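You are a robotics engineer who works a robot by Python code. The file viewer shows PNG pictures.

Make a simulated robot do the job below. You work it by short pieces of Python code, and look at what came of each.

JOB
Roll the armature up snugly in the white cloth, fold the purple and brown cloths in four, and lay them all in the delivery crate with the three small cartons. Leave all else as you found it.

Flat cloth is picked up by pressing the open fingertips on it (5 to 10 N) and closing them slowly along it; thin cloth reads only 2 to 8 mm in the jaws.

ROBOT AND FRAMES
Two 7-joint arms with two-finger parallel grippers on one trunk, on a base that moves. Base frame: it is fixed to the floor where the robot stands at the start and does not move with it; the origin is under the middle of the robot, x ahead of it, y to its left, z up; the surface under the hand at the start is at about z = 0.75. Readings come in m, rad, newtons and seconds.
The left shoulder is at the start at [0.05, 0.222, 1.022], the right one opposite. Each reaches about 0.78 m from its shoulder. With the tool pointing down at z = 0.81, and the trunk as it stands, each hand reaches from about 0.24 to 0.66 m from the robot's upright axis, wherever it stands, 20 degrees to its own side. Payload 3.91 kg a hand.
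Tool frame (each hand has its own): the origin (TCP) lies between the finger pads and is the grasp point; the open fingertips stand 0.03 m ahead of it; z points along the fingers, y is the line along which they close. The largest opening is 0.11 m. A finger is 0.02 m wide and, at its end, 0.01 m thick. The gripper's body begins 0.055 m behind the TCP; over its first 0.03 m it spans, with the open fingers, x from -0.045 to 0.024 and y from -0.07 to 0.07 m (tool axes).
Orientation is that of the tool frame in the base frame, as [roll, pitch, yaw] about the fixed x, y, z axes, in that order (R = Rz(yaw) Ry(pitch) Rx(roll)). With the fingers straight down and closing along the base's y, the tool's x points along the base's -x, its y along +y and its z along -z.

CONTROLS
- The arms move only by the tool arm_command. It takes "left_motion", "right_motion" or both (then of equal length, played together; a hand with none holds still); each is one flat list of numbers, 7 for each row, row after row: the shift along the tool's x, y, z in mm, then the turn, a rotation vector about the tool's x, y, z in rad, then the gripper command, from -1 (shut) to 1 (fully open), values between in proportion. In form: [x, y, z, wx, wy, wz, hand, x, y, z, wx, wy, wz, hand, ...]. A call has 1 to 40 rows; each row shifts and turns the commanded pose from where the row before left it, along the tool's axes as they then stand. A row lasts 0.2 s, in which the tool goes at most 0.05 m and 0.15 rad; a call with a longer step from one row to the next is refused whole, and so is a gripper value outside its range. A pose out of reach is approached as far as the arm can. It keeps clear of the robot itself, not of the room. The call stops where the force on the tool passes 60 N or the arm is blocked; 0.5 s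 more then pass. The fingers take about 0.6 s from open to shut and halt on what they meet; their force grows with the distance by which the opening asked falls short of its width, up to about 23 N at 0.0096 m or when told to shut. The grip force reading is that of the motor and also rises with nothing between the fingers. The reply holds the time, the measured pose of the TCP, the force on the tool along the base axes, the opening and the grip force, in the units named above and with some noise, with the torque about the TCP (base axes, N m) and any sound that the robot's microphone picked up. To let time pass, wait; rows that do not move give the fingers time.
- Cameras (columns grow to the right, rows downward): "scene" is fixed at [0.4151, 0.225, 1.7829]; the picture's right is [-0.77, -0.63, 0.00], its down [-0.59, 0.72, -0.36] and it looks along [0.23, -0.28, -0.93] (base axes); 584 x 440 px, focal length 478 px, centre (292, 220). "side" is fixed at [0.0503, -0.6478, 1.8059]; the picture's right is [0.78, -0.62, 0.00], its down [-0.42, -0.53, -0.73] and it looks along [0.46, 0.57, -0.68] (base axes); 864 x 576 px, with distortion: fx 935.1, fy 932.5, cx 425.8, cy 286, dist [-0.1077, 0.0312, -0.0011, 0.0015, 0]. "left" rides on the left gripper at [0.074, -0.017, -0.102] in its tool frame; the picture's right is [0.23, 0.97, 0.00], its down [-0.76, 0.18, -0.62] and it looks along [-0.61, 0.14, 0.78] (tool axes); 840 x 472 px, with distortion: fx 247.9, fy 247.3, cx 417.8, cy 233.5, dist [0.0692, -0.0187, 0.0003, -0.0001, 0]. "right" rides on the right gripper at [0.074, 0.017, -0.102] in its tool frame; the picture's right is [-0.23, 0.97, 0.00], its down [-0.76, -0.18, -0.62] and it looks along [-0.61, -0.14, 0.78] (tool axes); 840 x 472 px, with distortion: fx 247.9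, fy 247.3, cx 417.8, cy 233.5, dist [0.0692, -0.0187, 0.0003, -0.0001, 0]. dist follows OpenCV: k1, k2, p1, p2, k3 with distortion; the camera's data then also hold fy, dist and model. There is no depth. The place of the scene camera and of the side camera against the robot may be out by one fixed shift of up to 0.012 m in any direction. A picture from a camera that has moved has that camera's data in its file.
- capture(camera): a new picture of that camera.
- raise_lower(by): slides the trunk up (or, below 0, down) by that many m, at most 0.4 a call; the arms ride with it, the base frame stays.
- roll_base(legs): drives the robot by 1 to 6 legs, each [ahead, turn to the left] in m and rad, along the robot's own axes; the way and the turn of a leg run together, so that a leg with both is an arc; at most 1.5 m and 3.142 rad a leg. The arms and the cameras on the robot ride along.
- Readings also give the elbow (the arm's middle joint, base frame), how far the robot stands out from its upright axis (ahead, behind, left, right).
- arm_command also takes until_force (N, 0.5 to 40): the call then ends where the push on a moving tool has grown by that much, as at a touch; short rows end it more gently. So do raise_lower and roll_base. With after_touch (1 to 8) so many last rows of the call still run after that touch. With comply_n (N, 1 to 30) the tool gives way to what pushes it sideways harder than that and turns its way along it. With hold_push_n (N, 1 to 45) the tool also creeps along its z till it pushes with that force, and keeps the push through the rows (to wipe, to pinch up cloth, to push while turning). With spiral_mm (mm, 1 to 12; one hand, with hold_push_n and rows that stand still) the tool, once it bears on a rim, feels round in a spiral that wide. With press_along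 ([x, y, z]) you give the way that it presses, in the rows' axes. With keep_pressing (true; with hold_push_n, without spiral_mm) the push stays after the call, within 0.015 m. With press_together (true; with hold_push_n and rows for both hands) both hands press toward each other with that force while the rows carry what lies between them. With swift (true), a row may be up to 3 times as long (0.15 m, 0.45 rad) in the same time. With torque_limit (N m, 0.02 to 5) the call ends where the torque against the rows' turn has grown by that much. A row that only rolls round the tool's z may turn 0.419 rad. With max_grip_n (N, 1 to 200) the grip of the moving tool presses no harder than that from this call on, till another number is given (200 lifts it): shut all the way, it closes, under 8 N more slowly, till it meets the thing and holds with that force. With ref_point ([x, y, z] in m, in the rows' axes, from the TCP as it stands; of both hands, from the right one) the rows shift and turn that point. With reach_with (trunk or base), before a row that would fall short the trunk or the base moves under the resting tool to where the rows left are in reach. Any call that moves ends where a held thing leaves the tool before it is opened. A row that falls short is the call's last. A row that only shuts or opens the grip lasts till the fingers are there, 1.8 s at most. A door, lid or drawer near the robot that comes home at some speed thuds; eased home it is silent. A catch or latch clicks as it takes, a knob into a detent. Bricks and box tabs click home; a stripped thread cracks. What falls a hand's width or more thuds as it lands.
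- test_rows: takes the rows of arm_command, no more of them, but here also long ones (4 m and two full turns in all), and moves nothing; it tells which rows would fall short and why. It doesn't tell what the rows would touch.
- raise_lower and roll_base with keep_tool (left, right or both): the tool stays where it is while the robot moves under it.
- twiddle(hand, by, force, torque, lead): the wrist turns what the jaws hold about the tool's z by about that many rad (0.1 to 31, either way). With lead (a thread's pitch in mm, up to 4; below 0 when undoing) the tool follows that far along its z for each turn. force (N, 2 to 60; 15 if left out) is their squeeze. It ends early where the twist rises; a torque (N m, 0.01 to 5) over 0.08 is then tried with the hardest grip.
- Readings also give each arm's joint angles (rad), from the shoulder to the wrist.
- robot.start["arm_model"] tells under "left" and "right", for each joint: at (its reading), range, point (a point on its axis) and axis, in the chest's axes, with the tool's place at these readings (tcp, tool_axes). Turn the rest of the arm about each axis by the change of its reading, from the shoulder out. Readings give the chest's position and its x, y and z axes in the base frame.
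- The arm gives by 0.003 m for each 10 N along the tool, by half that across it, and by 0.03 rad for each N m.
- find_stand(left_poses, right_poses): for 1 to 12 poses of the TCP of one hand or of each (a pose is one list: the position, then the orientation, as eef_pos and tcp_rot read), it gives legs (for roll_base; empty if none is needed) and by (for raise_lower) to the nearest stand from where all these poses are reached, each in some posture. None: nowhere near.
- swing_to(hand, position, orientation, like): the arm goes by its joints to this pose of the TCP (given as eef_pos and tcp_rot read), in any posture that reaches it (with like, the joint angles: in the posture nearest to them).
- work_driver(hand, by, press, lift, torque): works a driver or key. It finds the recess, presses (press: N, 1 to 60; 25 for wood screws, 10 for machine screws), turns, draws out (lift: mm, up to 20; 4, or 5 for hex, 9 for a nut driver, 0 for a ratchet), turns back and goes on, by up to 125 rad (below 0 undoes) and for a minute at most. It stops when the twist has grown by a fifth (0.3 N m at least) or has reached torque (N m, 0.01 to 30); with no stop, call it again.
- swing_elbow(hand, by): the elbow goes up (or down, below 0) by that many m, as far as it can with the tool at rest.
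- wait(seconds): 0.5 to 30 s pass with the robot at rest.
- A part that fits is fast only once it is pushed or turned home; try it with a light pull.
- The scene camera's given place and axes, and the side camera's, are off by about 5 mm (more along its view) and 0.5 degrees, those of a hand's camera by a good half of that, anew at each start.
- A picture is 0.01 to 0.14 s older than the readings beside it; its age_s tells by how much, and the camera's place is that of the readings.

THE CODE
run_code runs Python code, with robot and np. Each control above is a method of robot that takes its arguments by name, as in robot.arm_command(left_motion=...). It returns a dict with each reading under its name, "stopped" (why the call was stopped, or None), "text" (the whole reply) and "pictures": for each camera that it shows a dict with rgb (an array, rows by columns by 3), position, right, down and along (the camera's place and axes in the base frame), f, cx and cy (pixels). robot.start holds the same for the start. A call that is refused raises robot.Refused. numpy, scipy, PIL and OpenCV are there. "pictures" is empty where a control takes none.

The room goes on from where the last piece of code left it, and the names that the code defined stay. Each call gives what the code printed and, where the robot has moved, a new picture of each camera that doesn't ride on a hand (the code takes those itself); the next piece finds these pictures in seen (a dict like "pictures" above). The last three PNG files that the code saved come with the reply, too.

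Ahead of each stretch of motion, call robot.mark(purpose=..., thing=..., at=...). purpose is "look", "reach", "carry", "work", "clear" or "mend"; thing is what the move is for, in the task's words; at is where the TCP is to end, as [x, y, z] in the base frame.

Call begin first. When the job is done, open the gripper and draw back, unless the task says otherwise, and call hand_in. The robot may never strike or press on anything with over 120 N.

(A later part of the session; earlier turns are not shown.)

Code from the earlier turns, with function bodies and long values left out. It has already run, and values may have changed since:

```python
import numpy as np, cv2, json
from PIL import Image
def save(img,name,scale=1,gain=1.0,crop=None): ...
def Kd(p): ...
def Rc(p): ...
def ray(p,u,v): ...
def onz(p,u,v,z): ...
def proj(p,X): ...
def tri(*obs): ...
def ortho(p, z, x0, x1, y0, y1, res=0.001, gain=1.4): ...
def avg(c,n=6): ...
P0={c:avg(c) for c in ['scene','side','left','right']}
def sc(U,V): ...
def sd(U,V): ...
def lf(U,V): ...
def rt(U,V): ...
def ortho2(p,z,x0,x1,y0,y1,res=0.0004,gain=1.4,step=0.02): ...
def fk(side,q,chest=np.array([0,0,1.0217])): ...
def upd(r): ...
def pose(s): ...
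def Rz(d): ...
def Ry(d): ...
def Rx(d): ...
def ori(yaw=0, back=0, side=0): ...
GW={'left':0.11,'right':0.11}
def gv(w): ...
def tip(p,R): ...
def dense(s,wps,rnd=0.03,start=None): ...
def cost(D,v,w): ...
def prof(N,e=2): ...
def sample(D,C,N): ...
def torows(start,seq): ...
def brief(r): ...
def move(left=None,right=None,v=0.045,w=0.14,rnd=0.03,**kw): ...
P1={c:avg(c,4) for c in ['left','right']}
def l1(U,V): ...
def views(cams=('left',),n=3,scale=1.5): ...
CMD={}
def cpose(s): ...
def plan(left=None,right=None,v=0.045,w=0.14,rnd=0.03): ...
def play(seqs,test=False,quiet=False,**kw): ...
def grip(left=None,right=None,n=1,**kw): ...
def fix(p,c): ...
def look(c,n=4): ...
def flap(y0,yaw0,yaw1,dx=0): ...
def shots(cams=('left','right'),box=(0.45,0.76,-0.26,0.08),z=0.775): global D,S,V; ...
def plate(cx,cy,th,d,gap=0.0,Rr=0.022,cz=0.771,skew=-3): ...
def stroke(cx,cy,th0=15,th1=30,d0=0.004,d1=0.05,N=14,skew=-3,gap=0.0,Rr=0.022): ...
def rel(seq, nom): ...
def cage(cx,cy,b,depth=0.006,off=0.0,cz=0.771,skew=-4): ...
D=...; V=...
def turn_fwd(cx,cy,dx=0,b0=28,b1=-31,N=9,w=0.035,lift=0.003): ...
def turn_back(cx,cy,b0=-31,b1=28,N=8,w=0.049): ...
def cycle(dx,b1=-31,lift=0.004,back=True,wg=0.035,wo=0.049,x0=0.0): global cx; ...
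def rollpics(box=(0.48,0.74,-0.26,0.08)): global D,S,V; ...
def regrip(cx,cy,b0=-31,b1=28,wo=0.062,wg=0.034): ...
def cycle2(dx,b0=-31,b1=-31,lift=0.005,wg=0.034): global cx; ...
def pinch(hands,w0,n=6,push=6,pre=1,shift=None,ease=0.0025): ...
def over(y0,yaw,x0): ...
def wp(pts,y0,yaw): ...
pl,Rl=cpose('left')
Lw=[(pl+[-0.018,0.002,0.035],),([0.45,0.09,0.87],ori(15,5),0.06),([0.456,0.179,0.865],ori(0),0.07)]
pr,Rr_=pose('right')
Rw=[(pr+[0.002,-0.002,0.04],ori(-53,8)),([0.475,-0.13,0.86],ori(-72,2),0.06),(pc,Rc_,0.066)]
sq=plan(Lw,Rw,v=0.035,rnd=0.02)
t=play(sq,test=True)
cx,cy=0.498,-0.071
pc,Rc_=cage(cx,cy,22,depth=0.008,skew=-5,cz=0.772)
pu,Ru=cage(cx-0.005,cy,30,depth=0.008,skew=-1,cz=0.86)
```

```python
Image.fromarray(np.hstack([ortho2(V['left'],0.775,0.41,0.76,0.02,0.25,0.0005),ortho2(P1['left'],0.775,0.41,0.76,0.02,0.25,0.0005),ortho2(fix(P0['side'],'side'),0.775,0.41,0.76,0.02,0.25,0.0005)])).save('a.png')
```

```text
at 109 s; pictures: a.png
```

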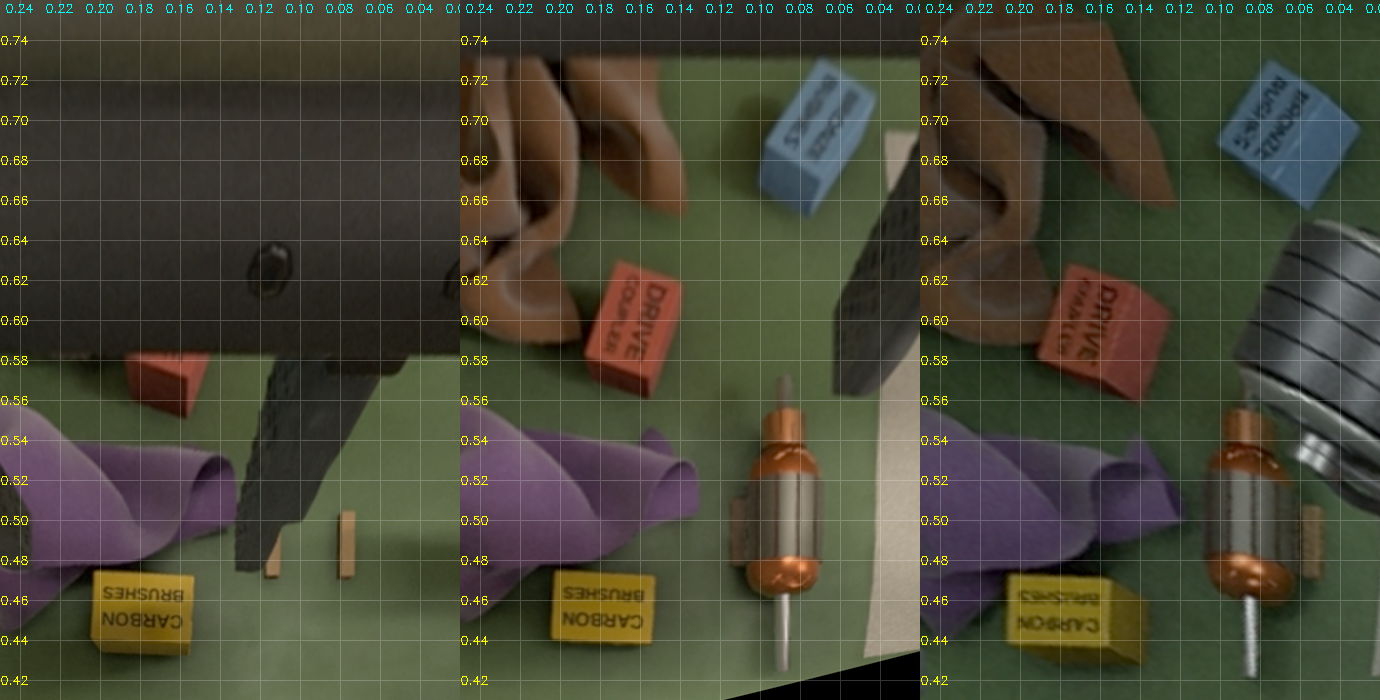

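```python
Ry_=Rz(-2)@ori(0,17)
py=tip([0.459,0.1785,0.7575],Ry_)
robot.mark(purpose='reach',thing='yellow carton',at=list(py))
sq=plan([(py-0.04*Ry_[:,2],Ry_,0.068),(py,)],None,v=0.025,rnd=0.012)
t=play(sq,test=True);assert 'every row' in t['text']
r=play(sq,quiet=True)
r=grip(left=0.043,right=0.03)
V=views(['left']);save(V['left']['rgb'],'l.png',1.2,1.3)
```

```text
6 rows: left hand would fall short: row 4 (row 4: joint 4 at its end (1 is at the shoulder); short by 0.021 m and 0.035 rad; another posture of the arm reaches the last pose; with reach_with the robot looks for a place from which the rows are in reach)
Traceback (most recent call last):
  File "code46", line 6, in <module>
    t=play(sq,test=True);assert 'every row' in t['text']
                                ^^^^^^^^^^^^^^^^^^^^^^^^
AssertionError
at 109 s; pictures: scene, side
```

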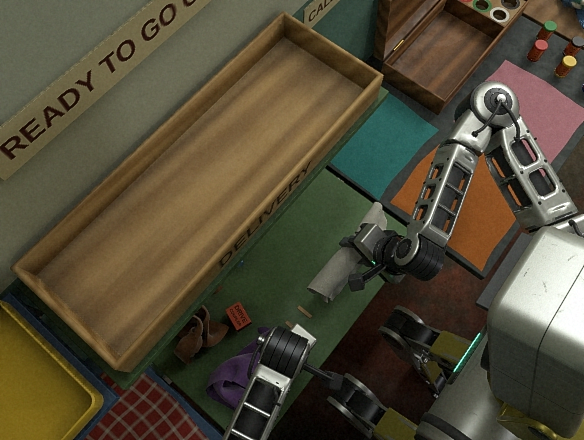

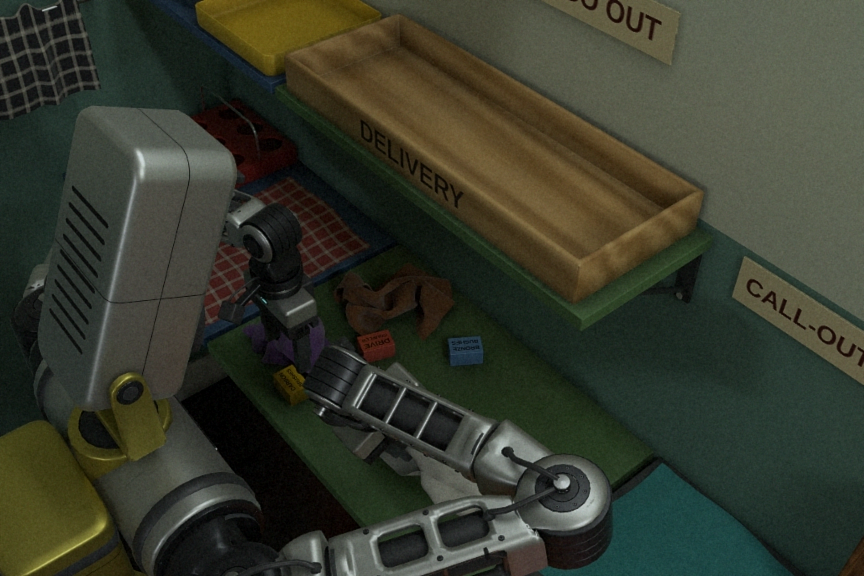

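```python
robot.mark(purpose='carry',thing='armature in the white cloth',at=[0.482,-0.07,1.05])
r=upd(robot.raise_lower(by=0.17,keep_tool='left'));brief(r);CMD.clear()
robot.mark(purpose='reach',thing='yellow carton',at=list(py))
sq=plan([(py-0.04*Ry_[:,2],Ry_,0.068),(py,)],None,v=0.025,rnd=0.012)
t=play(sq,test=True);assert 'every row' in t['text']
r=play(sq,quiet=True)
r=grip(left=0.043,right=0.03)
V=views(['left']);save(V['left']['rgb'],'l.png',1.2,1.3)
```

```text
left [0.458  0.1793 0.8619] z [-0.01  0.   -1.  ] x [-1.    0.    0.01] w 0.0699 g 0.0 F [-2.5, -1.0, -0.9] el [0.364, 0.445, 1.114] q [1.19, 0.909, -1.658, 2.152, 1.164, -1.384, 1.29]
right [ 0.4821 -0.0705  1.048 ] z [ 0.5  -0.01 -0.87] x [ 0.02  1.   -0.  ] w 0.04 g 14.0 F [0.3, -2.2, -5.9] el [0.445, -0.35, 1.242] q [1.775, 0.508, -1.649, 2.365, -1.925, 1.618, 0.3]
t 112.0 stopped None chest [0.1307, -0.0, 1.1887] []
6 rows: every row is in reach
left [0.45   0.1788 0.7873] z [ 0.29 -0.01 -0.96] x [-0.95  0.03 -0.29] w 0.0487 g 13.7 F [-0.6, -0.7, -0.4] el [0.343, 0.445, 1.074] q [0.979, 0.908, -1.81, 2.168, 0.52, -1.206, 1.506]
right [ 0.4826 -0.0703  1.0491] z [ 0.5  -0.01 -0.87] x [ 0.01  1.   -0.  ] w 0.0397 g 22.3 F [0.8, -1.8, -5.4] el [0.445, -0.35, 1.243] q [1.777, 0.51, -1.646, 2.361, -1.922, 1.616, 0.297]
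t 114.3 stopped None chest [0.1307, -0.0, 1.1891] ["left joints allow a turn about the tool's z of: [5.061, -2.793]", "right joints allow a turn about the tool's z of: [2.793, -3.316]"]
at 114 s; pictures: scene, side, l.png
```

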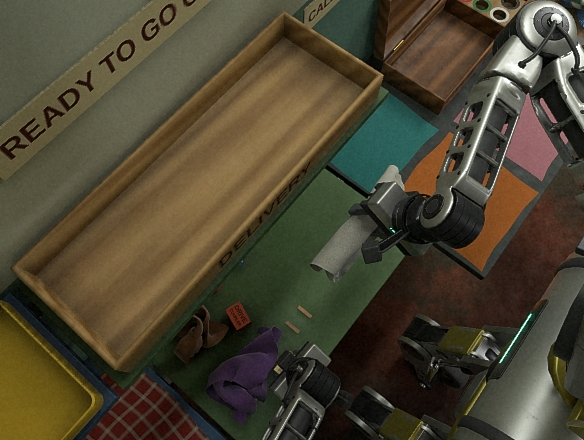

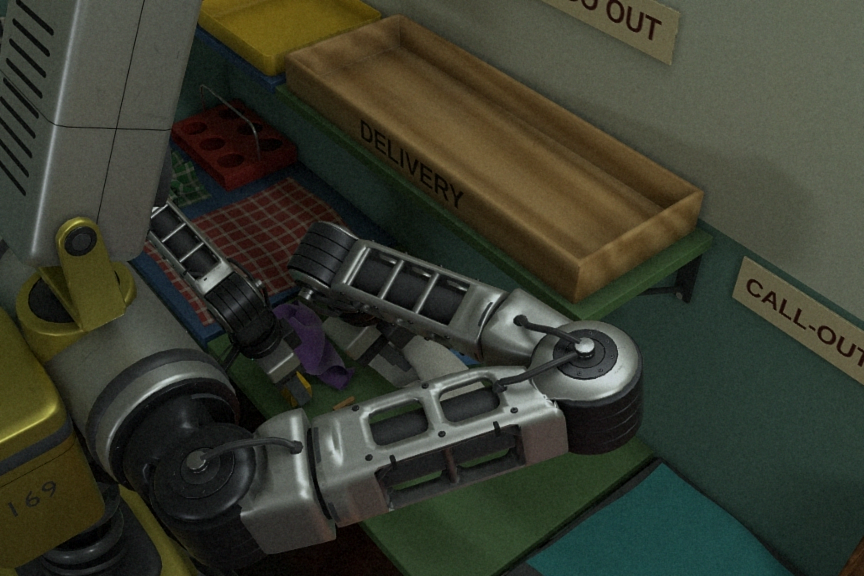

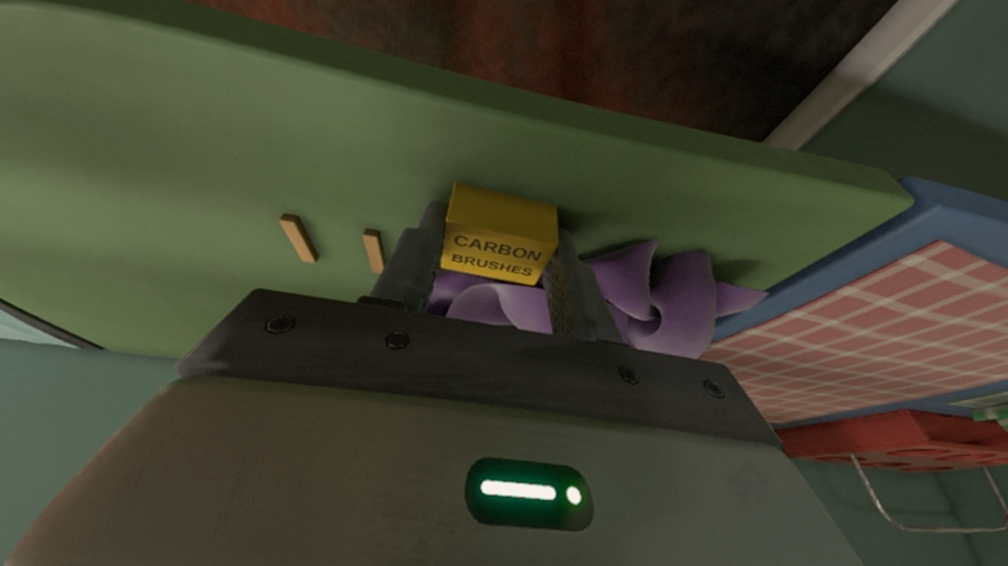

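```python
GW['right']=0.03
def rollpose(x,y,z,b,skew=0): return cage(x,y,b,depth=0.008,skew=skew,cz=z)
Rw=[rollpose(0.505,-0.066,1.285,32),rollpose(0.70,-0.066,1.27,24)]
Lw=[(py+[0,0,0.08],),([0.47,0.20,1.10],ori(0,20)),([0.50,0.20,1.285],ori(0,30)),([0.60,0.19,1.285],ori(0,25))]
sq=plan(Lw,Rw,v=0.042,rnd=0.035)
t=play(sq,test=True);assert 'every row' in t['text']
robot.mark(purpose='carry',thing='armature in the white cloth',at=list(Rw[-1][0]))
r=play(sq)
V=views(['left','right']);S=look('scene');D=look('side')
save(np.vstack([V[c]['rgb'] for c in V]),'l.png',1.5,1.3)
Image.fromarray(np.vstack([np.hstack([ortho2(p,1.2,0.55,0.82,-0.25,0.37,0.0008) for p in pp]) for pp in((V['left'],V['right']),(S,D))])).save('a.png')
```

```text
16 rows: every row is in reach
left [0.5997 0.1895 1.2864] z [ 0.42  0.   -0.91] x [-0.91  0.   -0.42] w 0.0487 g 13.1 F [-2.0, 0.5, -1.8] el [0.377, 0.401, 1.324] q [2.162, 0.712, -1.456, 1.613, 1.698, -1.78, 0.918]
right [ 0.6901 -0.0663  1.2913] z [ 0.41 -0.   -0.91] x [ 0.  1. -0.] w 0.0397 g 22.9 F [-0.1, 0.2, -4.3] el [0.43, -0.258, 1.348] q [2.14, 0.188, -1.573, 0.984, -1.468, 1.67, -0.768]
t 118.2 stopped None chest [0.1306, -0.0, 1.1889] ["left joints allow a turn about the tool's z of: [3.84, -2.094]", "right joints allow a turn about the tool's z of: [3.84, -2.094]"]
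at 119 s; pictures: scene, side, l.png, a.png
```

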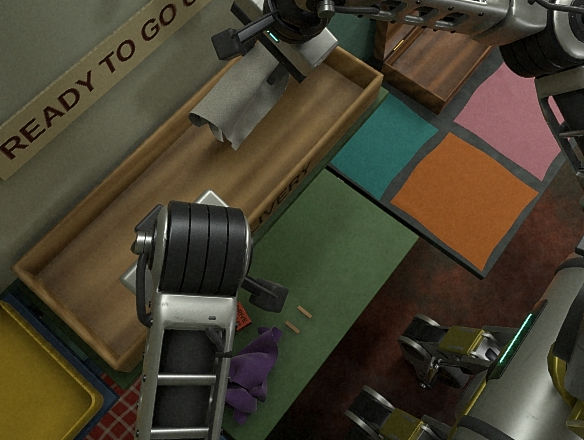

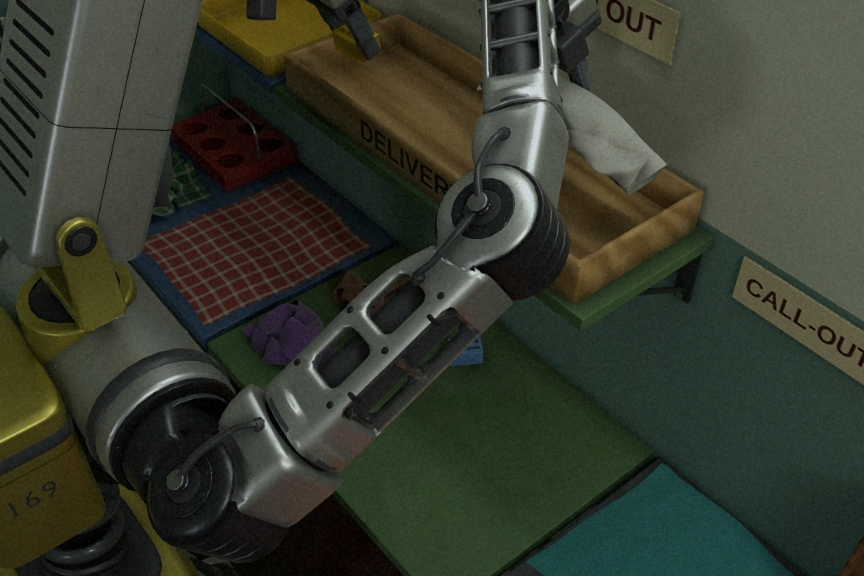

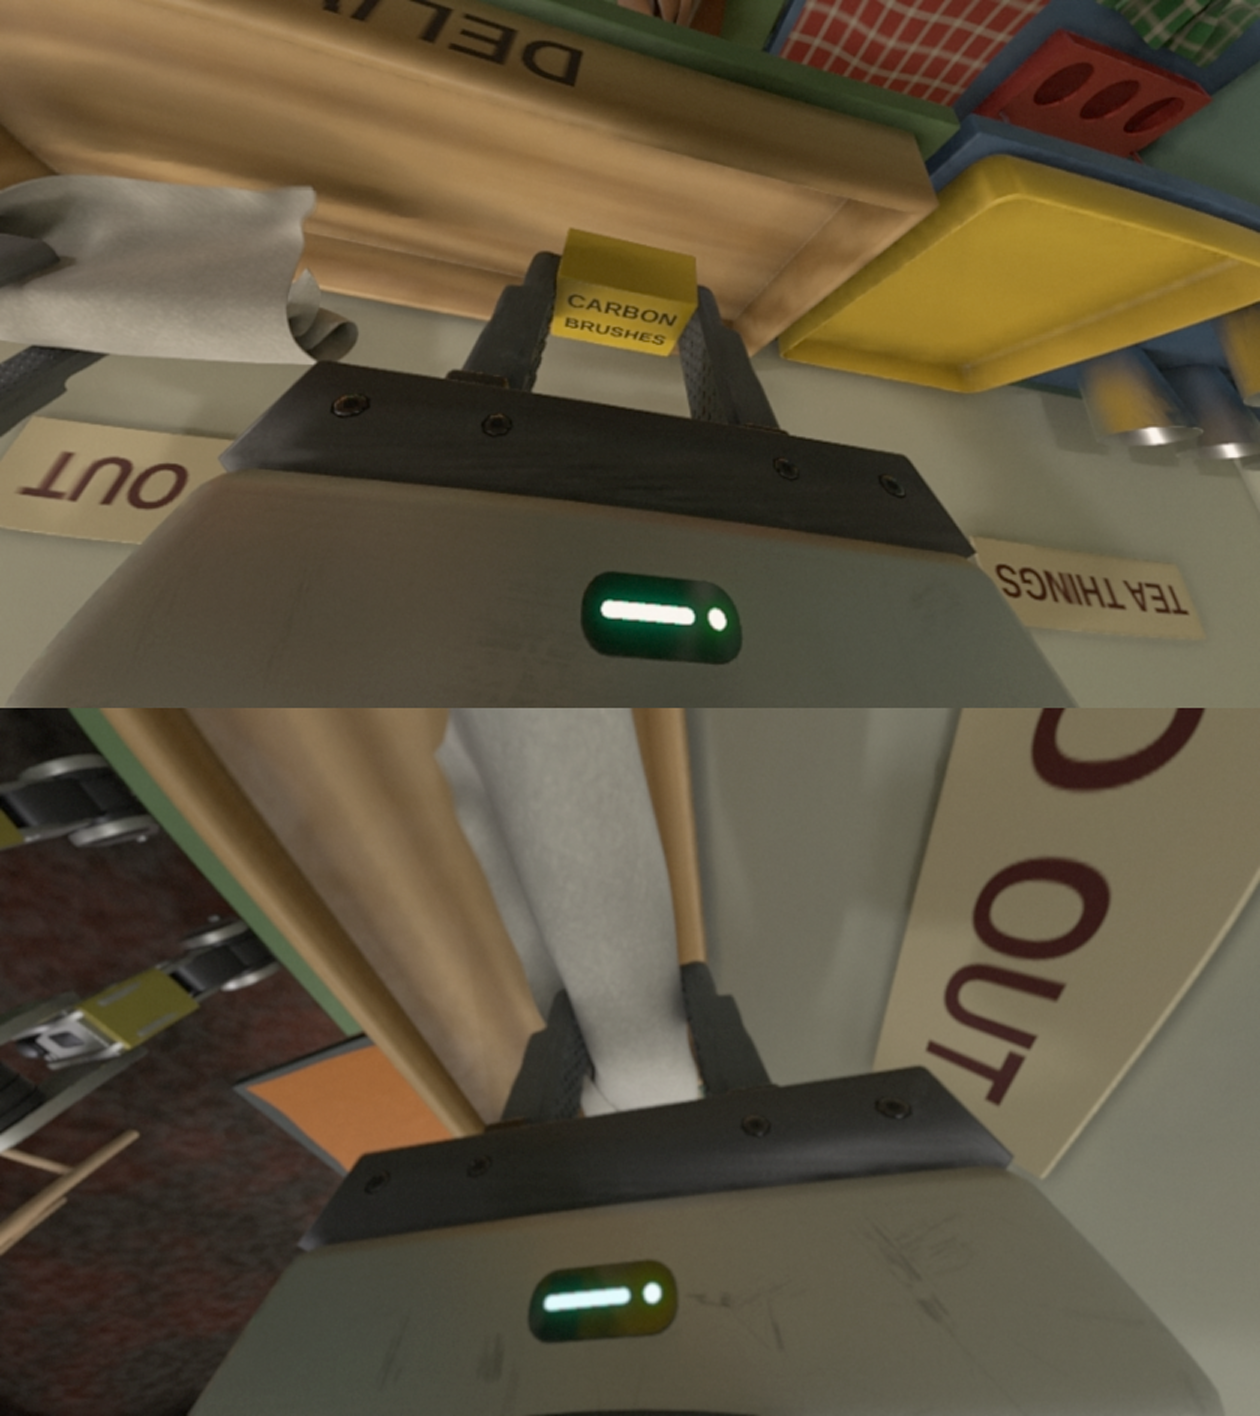

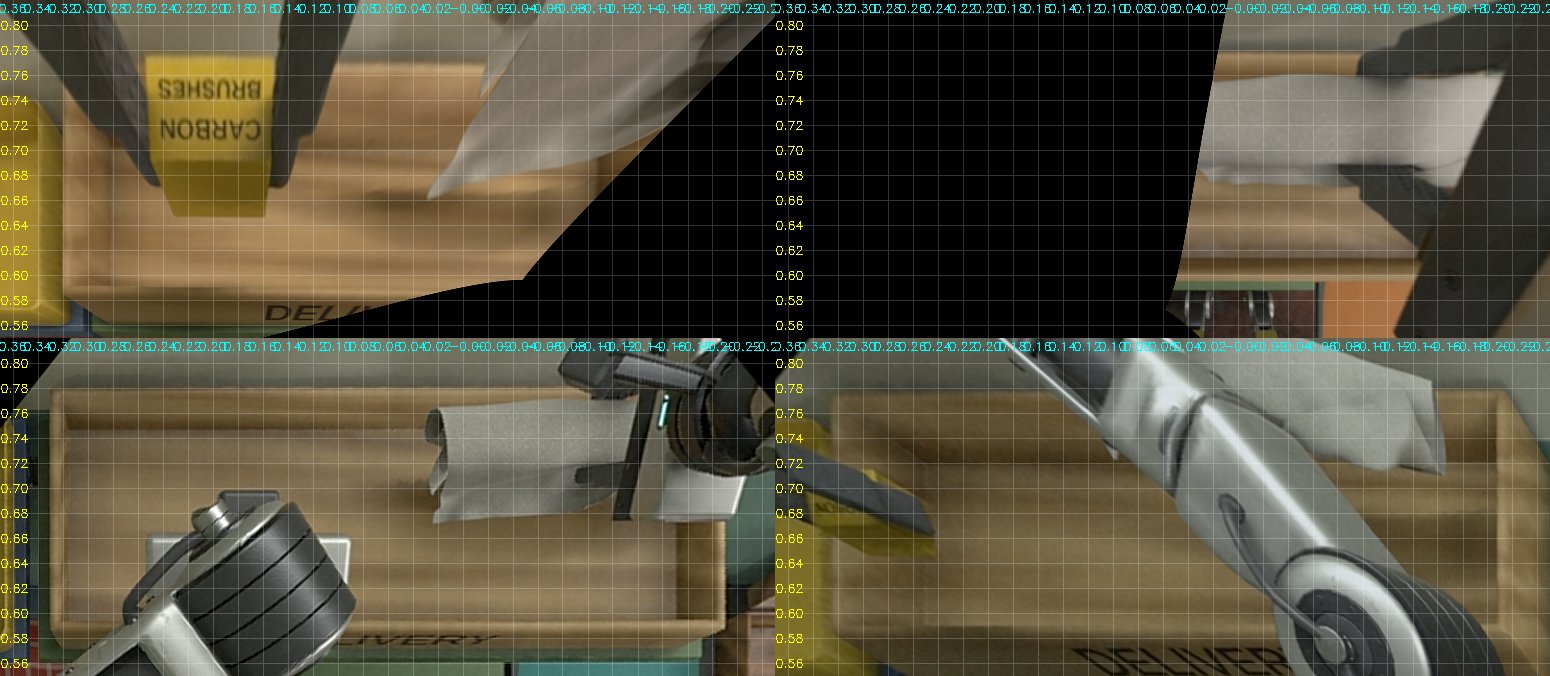

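```python
Rw=[rollpose(0.742,-0.066,1.235,33),rollpose(0.744,-0.066,1.206,33),rollpose(0.728,-0.066,1.190,25),rollpose(0.712,-0.066,1.178,18)]
sq=plan(None,Rw,v=0.012,w=0.06,rnd=0.006)
t=play(sq,test=True);assert 'every row' in t['text']
robot.mark(purpose='carry',thing='armature in the white cloth',at=list(rollpose(0.709,-0.066,1.168,17)[0]))
r=play(sq)
r=move(right=[rollpose(0.708,-0.066,1.162,17)],v=0.003,until_force=5)
V=views(['left','right']);S=look('scene');D=look('side')
save(np.vstack([V[c]['rgb'] for c in V]),'l.png',1.5,1.3)
Image.fromarray(np.hstack([ortho2(p,1.165,0.57,0.8,-0.25,0.1,0.0005) for p in (S,D)])).save('a.png')
```

```text
13 rows: every row is in reach
left [0.6001 0.1896 1.286 ] z [ 0.42  0.   -0.91] x [-0.91  0.   -0.42] w 0.0487 g 13.9 F [-0.6, 0.3, -3.1] el [0.377, 0.401, 1.323] q [2.161, 0.712, -1.456, 1.613, 1.698, -1.78, 0.918]
right [ 0.7042 -0.0658  1.1999] z [ 0.31  0.   -0.95] x [0. 1. 0.] w 0.0397 g 22.5 F [-1.8, -1.3, -5.2] el [0.451, -0.268, 1.307] q [1.986, 0.22, -1.614, 1.061, -1.478, 1.593, -0.726]
t 121.8 stopped None chest [0.1308, 0.0001, 1.1889] ["right joints allow a turn about the tool's z of: [3.665, -2.269]"]
left [0.5999 0.1895 1.286 ] z [ 0.42  0.   -0.91] x [-0.91  0.   -0.42] w 0.0487 g 13.7 F [0.8, 0.6, -1.4] el [0.377, 0.401, 1.323] q [2.161, 0.712, -1.456, 1.613, 1.698, -1.78, 0.918]
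right [ 0.7028 -0.0662  1.193 ] z [ 0.3  -0.   -0.95] x [ 0.  1. -0.] w 0.0397 g 22.1 F [-0.8, -2.7, -2.9] el [0.452, -0.268, 1.304] q [1.976, 0.222, -1.618, 1.072, -1.478, 1.595, -0.721]
t 123.6 stopped stopped in row 6 (right hand): the force on the tool changed by as much as was asked; the commanded pose now lies on the row's line, as far along as the tool got chest [0.1307, -0.0001, 1.1888] ["right joints allow a turn about the tool's z of: [3.665, -2.269]", "stopped in row 6 (right hand): the force on the tool changed by as much as was asked; the commanded pose now lies on the row's line, as far along as the tool got"]
at 124 s; pictures: scene, side, l.png, a.png
```

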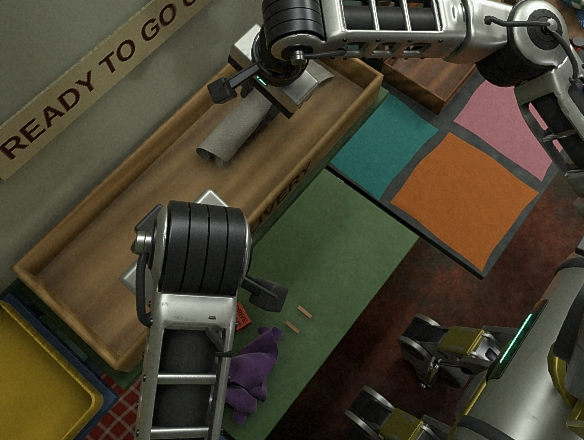

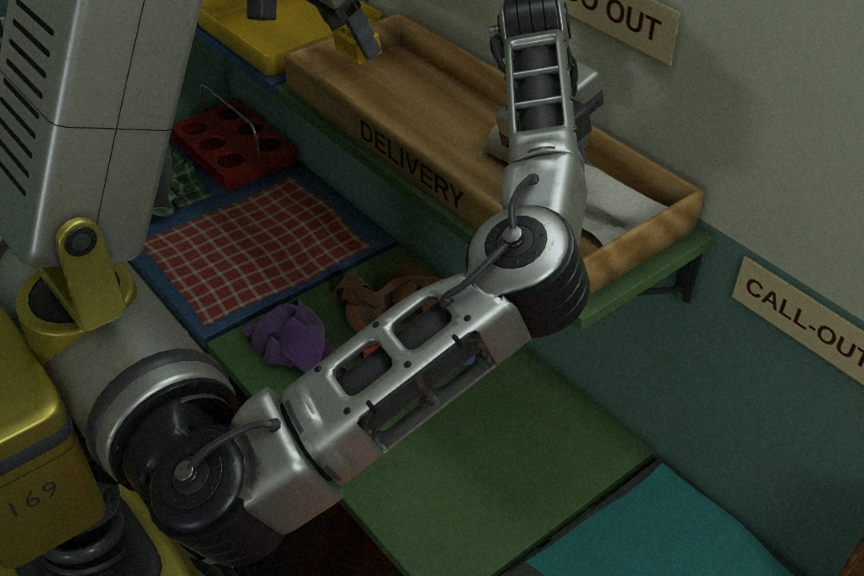

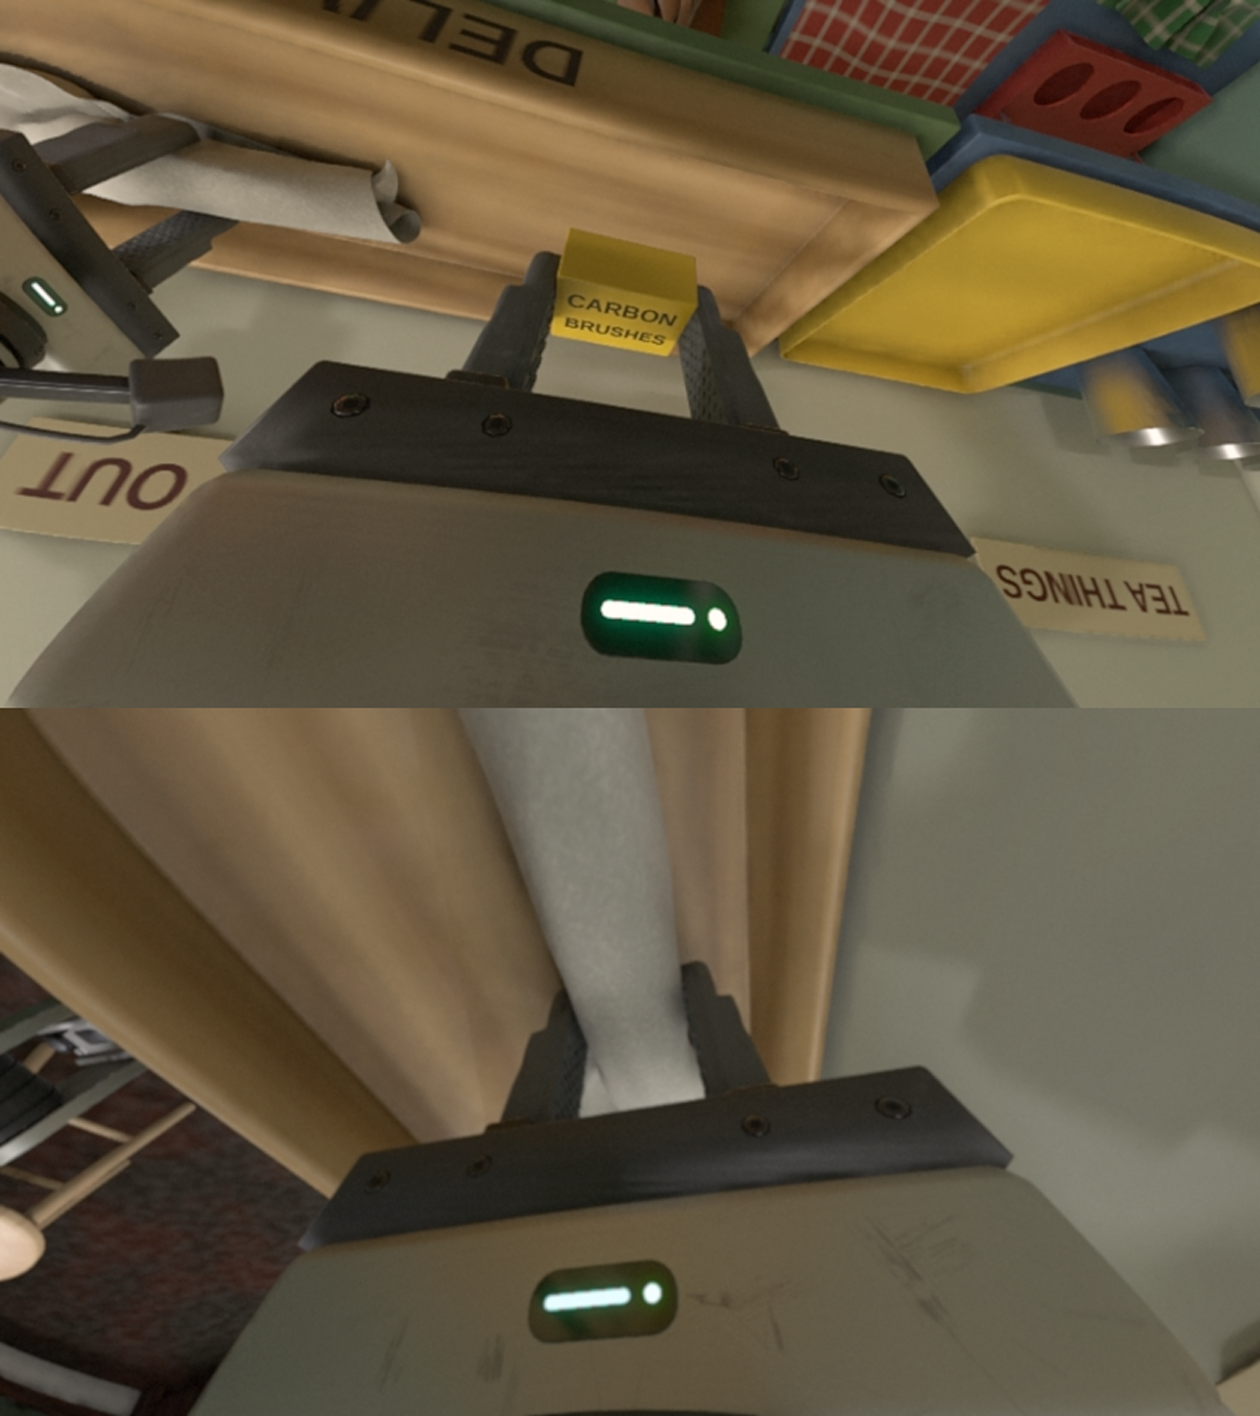

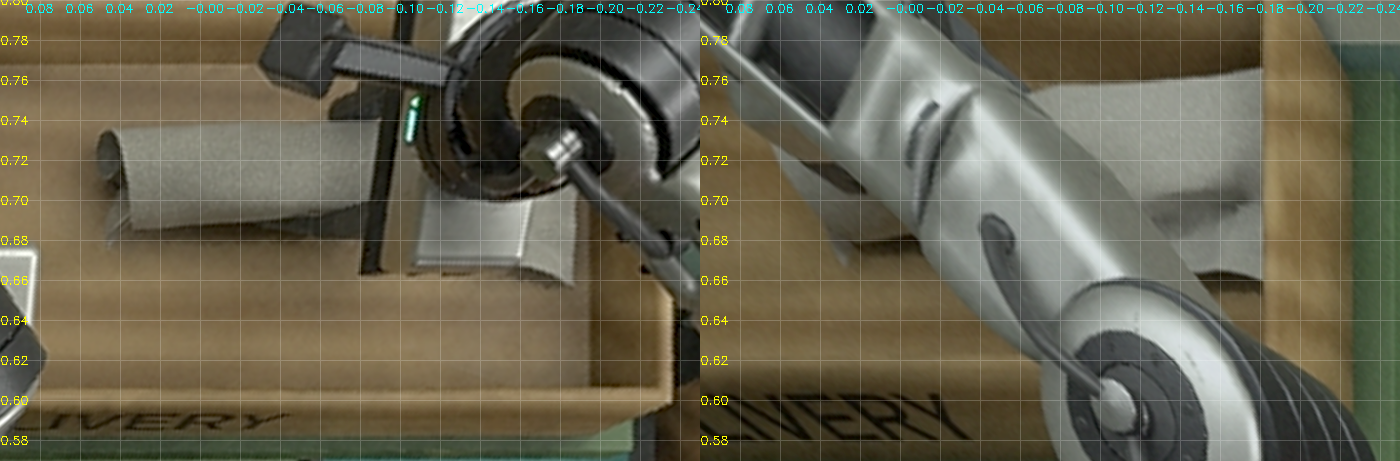

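```python
D=look('side',8);S=look('scene',8);V=views(['left'],6)
save(D['rgb'],'a.png',6,1.4,(540,130,720,280))
save(S['rgb'],'b.png',6,1.3,(180,30,380,190))
save(V['left']['rgb'],'l.png',5,1.1,(0,20,300,190))
```

```text
at 124 s; pictures: a.png, b.png, l.png
```

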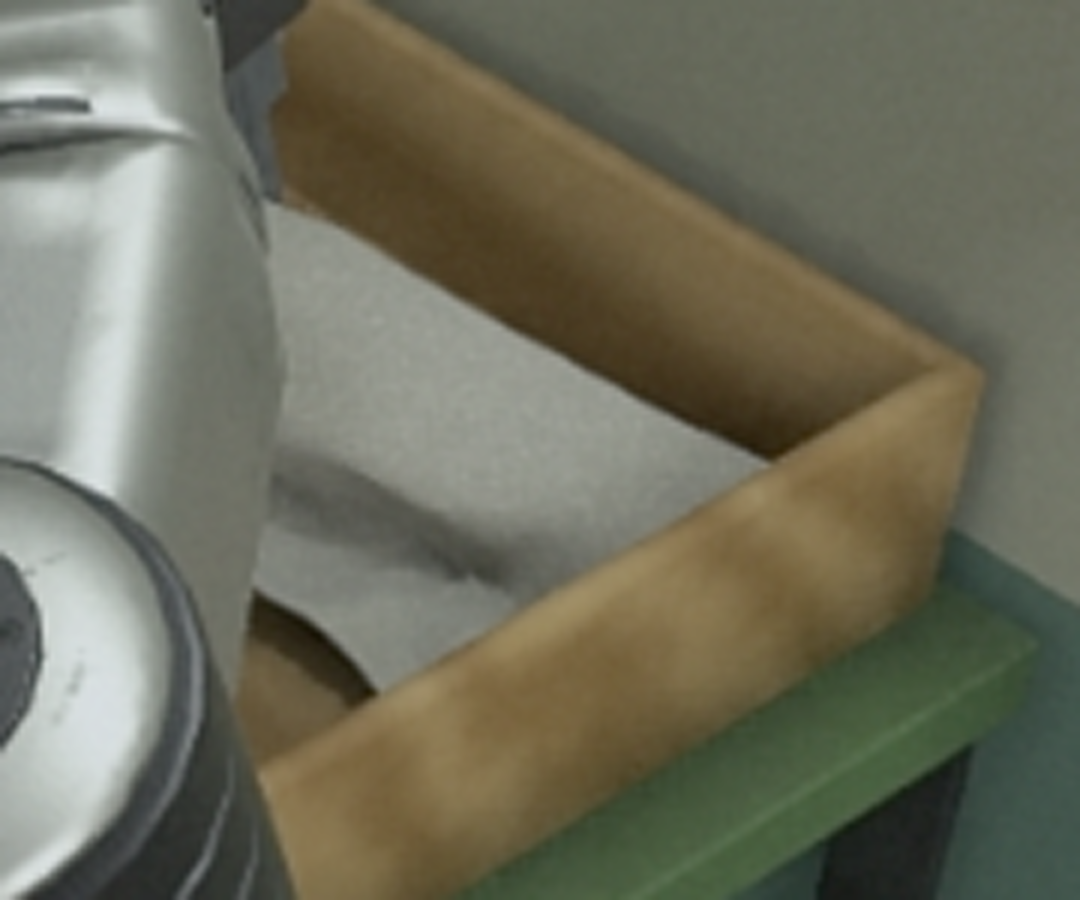

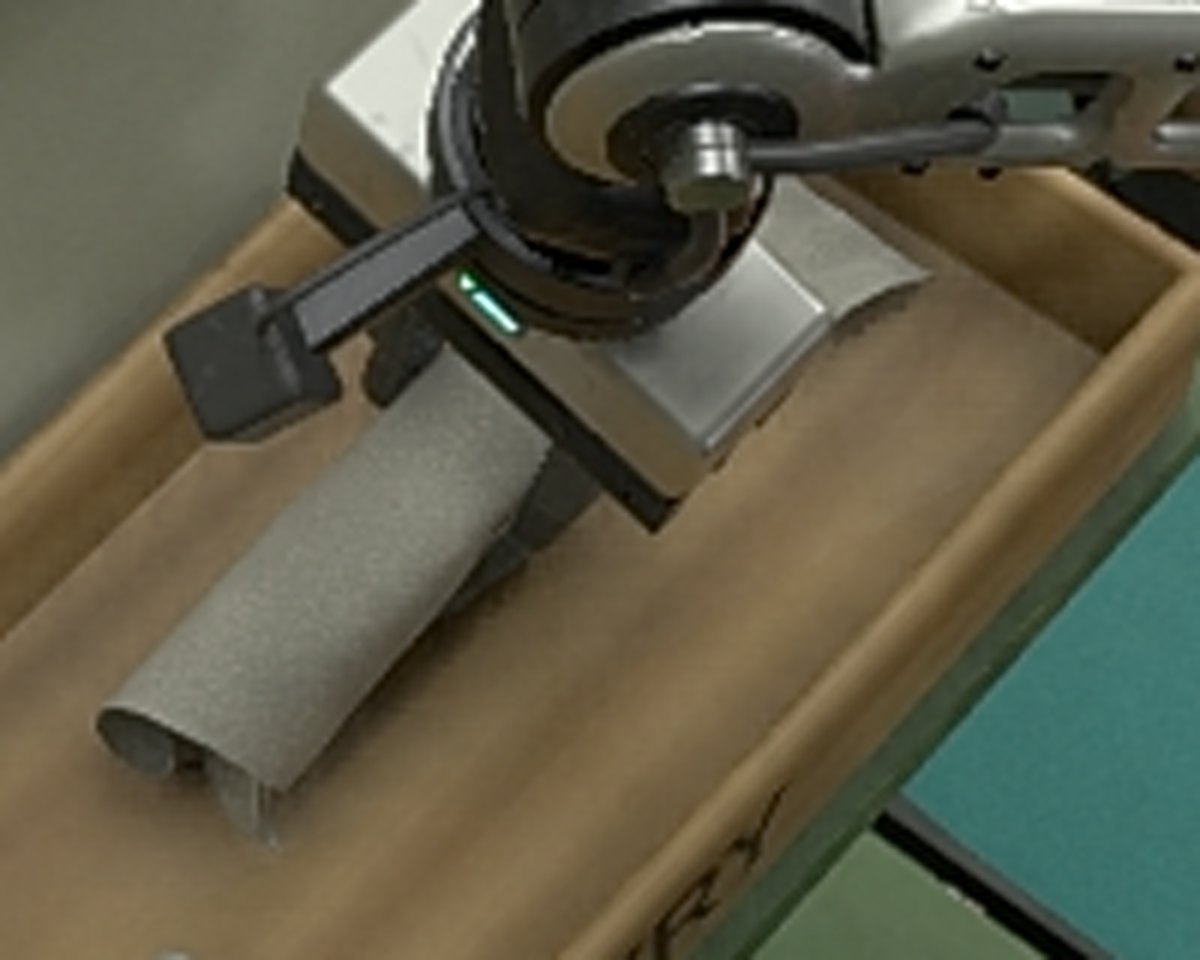

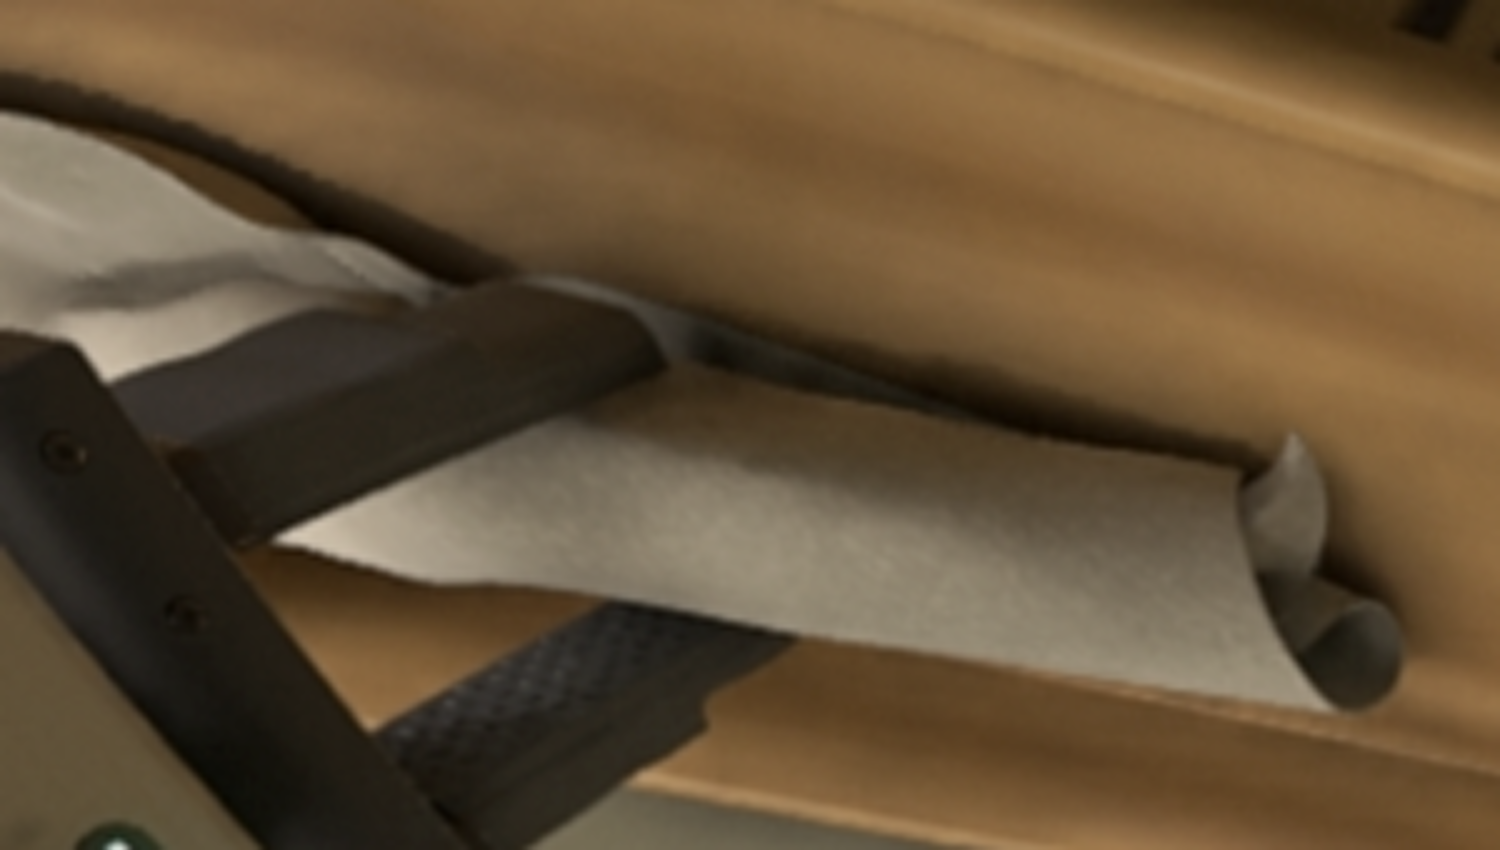

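```python
p,R=pose('right');print('roll centre',p+0.022*R[:,2])
robot.mark(purpose='mend',thing='white cloth',at=list(p+[-0.005,0,0.004]))
r=play({'right':[(p+[-0.001,0,0.001],R,0.05),(p+[-0.005,0,0.004],R,0.066),(p+[-0.005,0,0.004],R,0.066)]})
D=look('side',6);S=look('scene',6);V=views(['left','right'],4)
save(D['rgb'],'a.png',5,1.4,(540,130,720,280))
save(S['rgb'],'b.png',5,1.3,(180,30,380,190))
save(np.vstack([V['left']['rgb'][20:190,0:300],V['right']['rgb'][0:300,260:560]]),'l.png',3,1.1)
```

```text
roll centre [ 0.70948151 -0.06628825  1.17203933]
left [0.5995 0.1895 1.2862] z [ 0.42  0.   -0.91] x [-0.91  0.   -0.42] w 0.0487 g 13.4 F [0.6, 0.4, -1.0] el [0.377, 0.401, 1.323] q [2.161, 0.712, -1.456, 1.613, 1.698, -1.78, 0.918]
right [ 0.6977 -0.0654  1.1974] z [ 0.3  -0.   -0.95] x [ 0.  1. -0.] w 0.0661 g 0.0 F [-0.2, -1.1, -2.8] el [0.45, -0.27, 1.307] q [1.984, 0.229, -1.613, 1.091, -1.473, 1.604, -0.707]
t 124.5 stopped None chest [0.1303, -0.0, 1.1889] ["right joints allow a turn about the tool's z of: [3.665, -2.269]"]
at 125 s; pictures: scene, side, a.png, b.png, l.png
```

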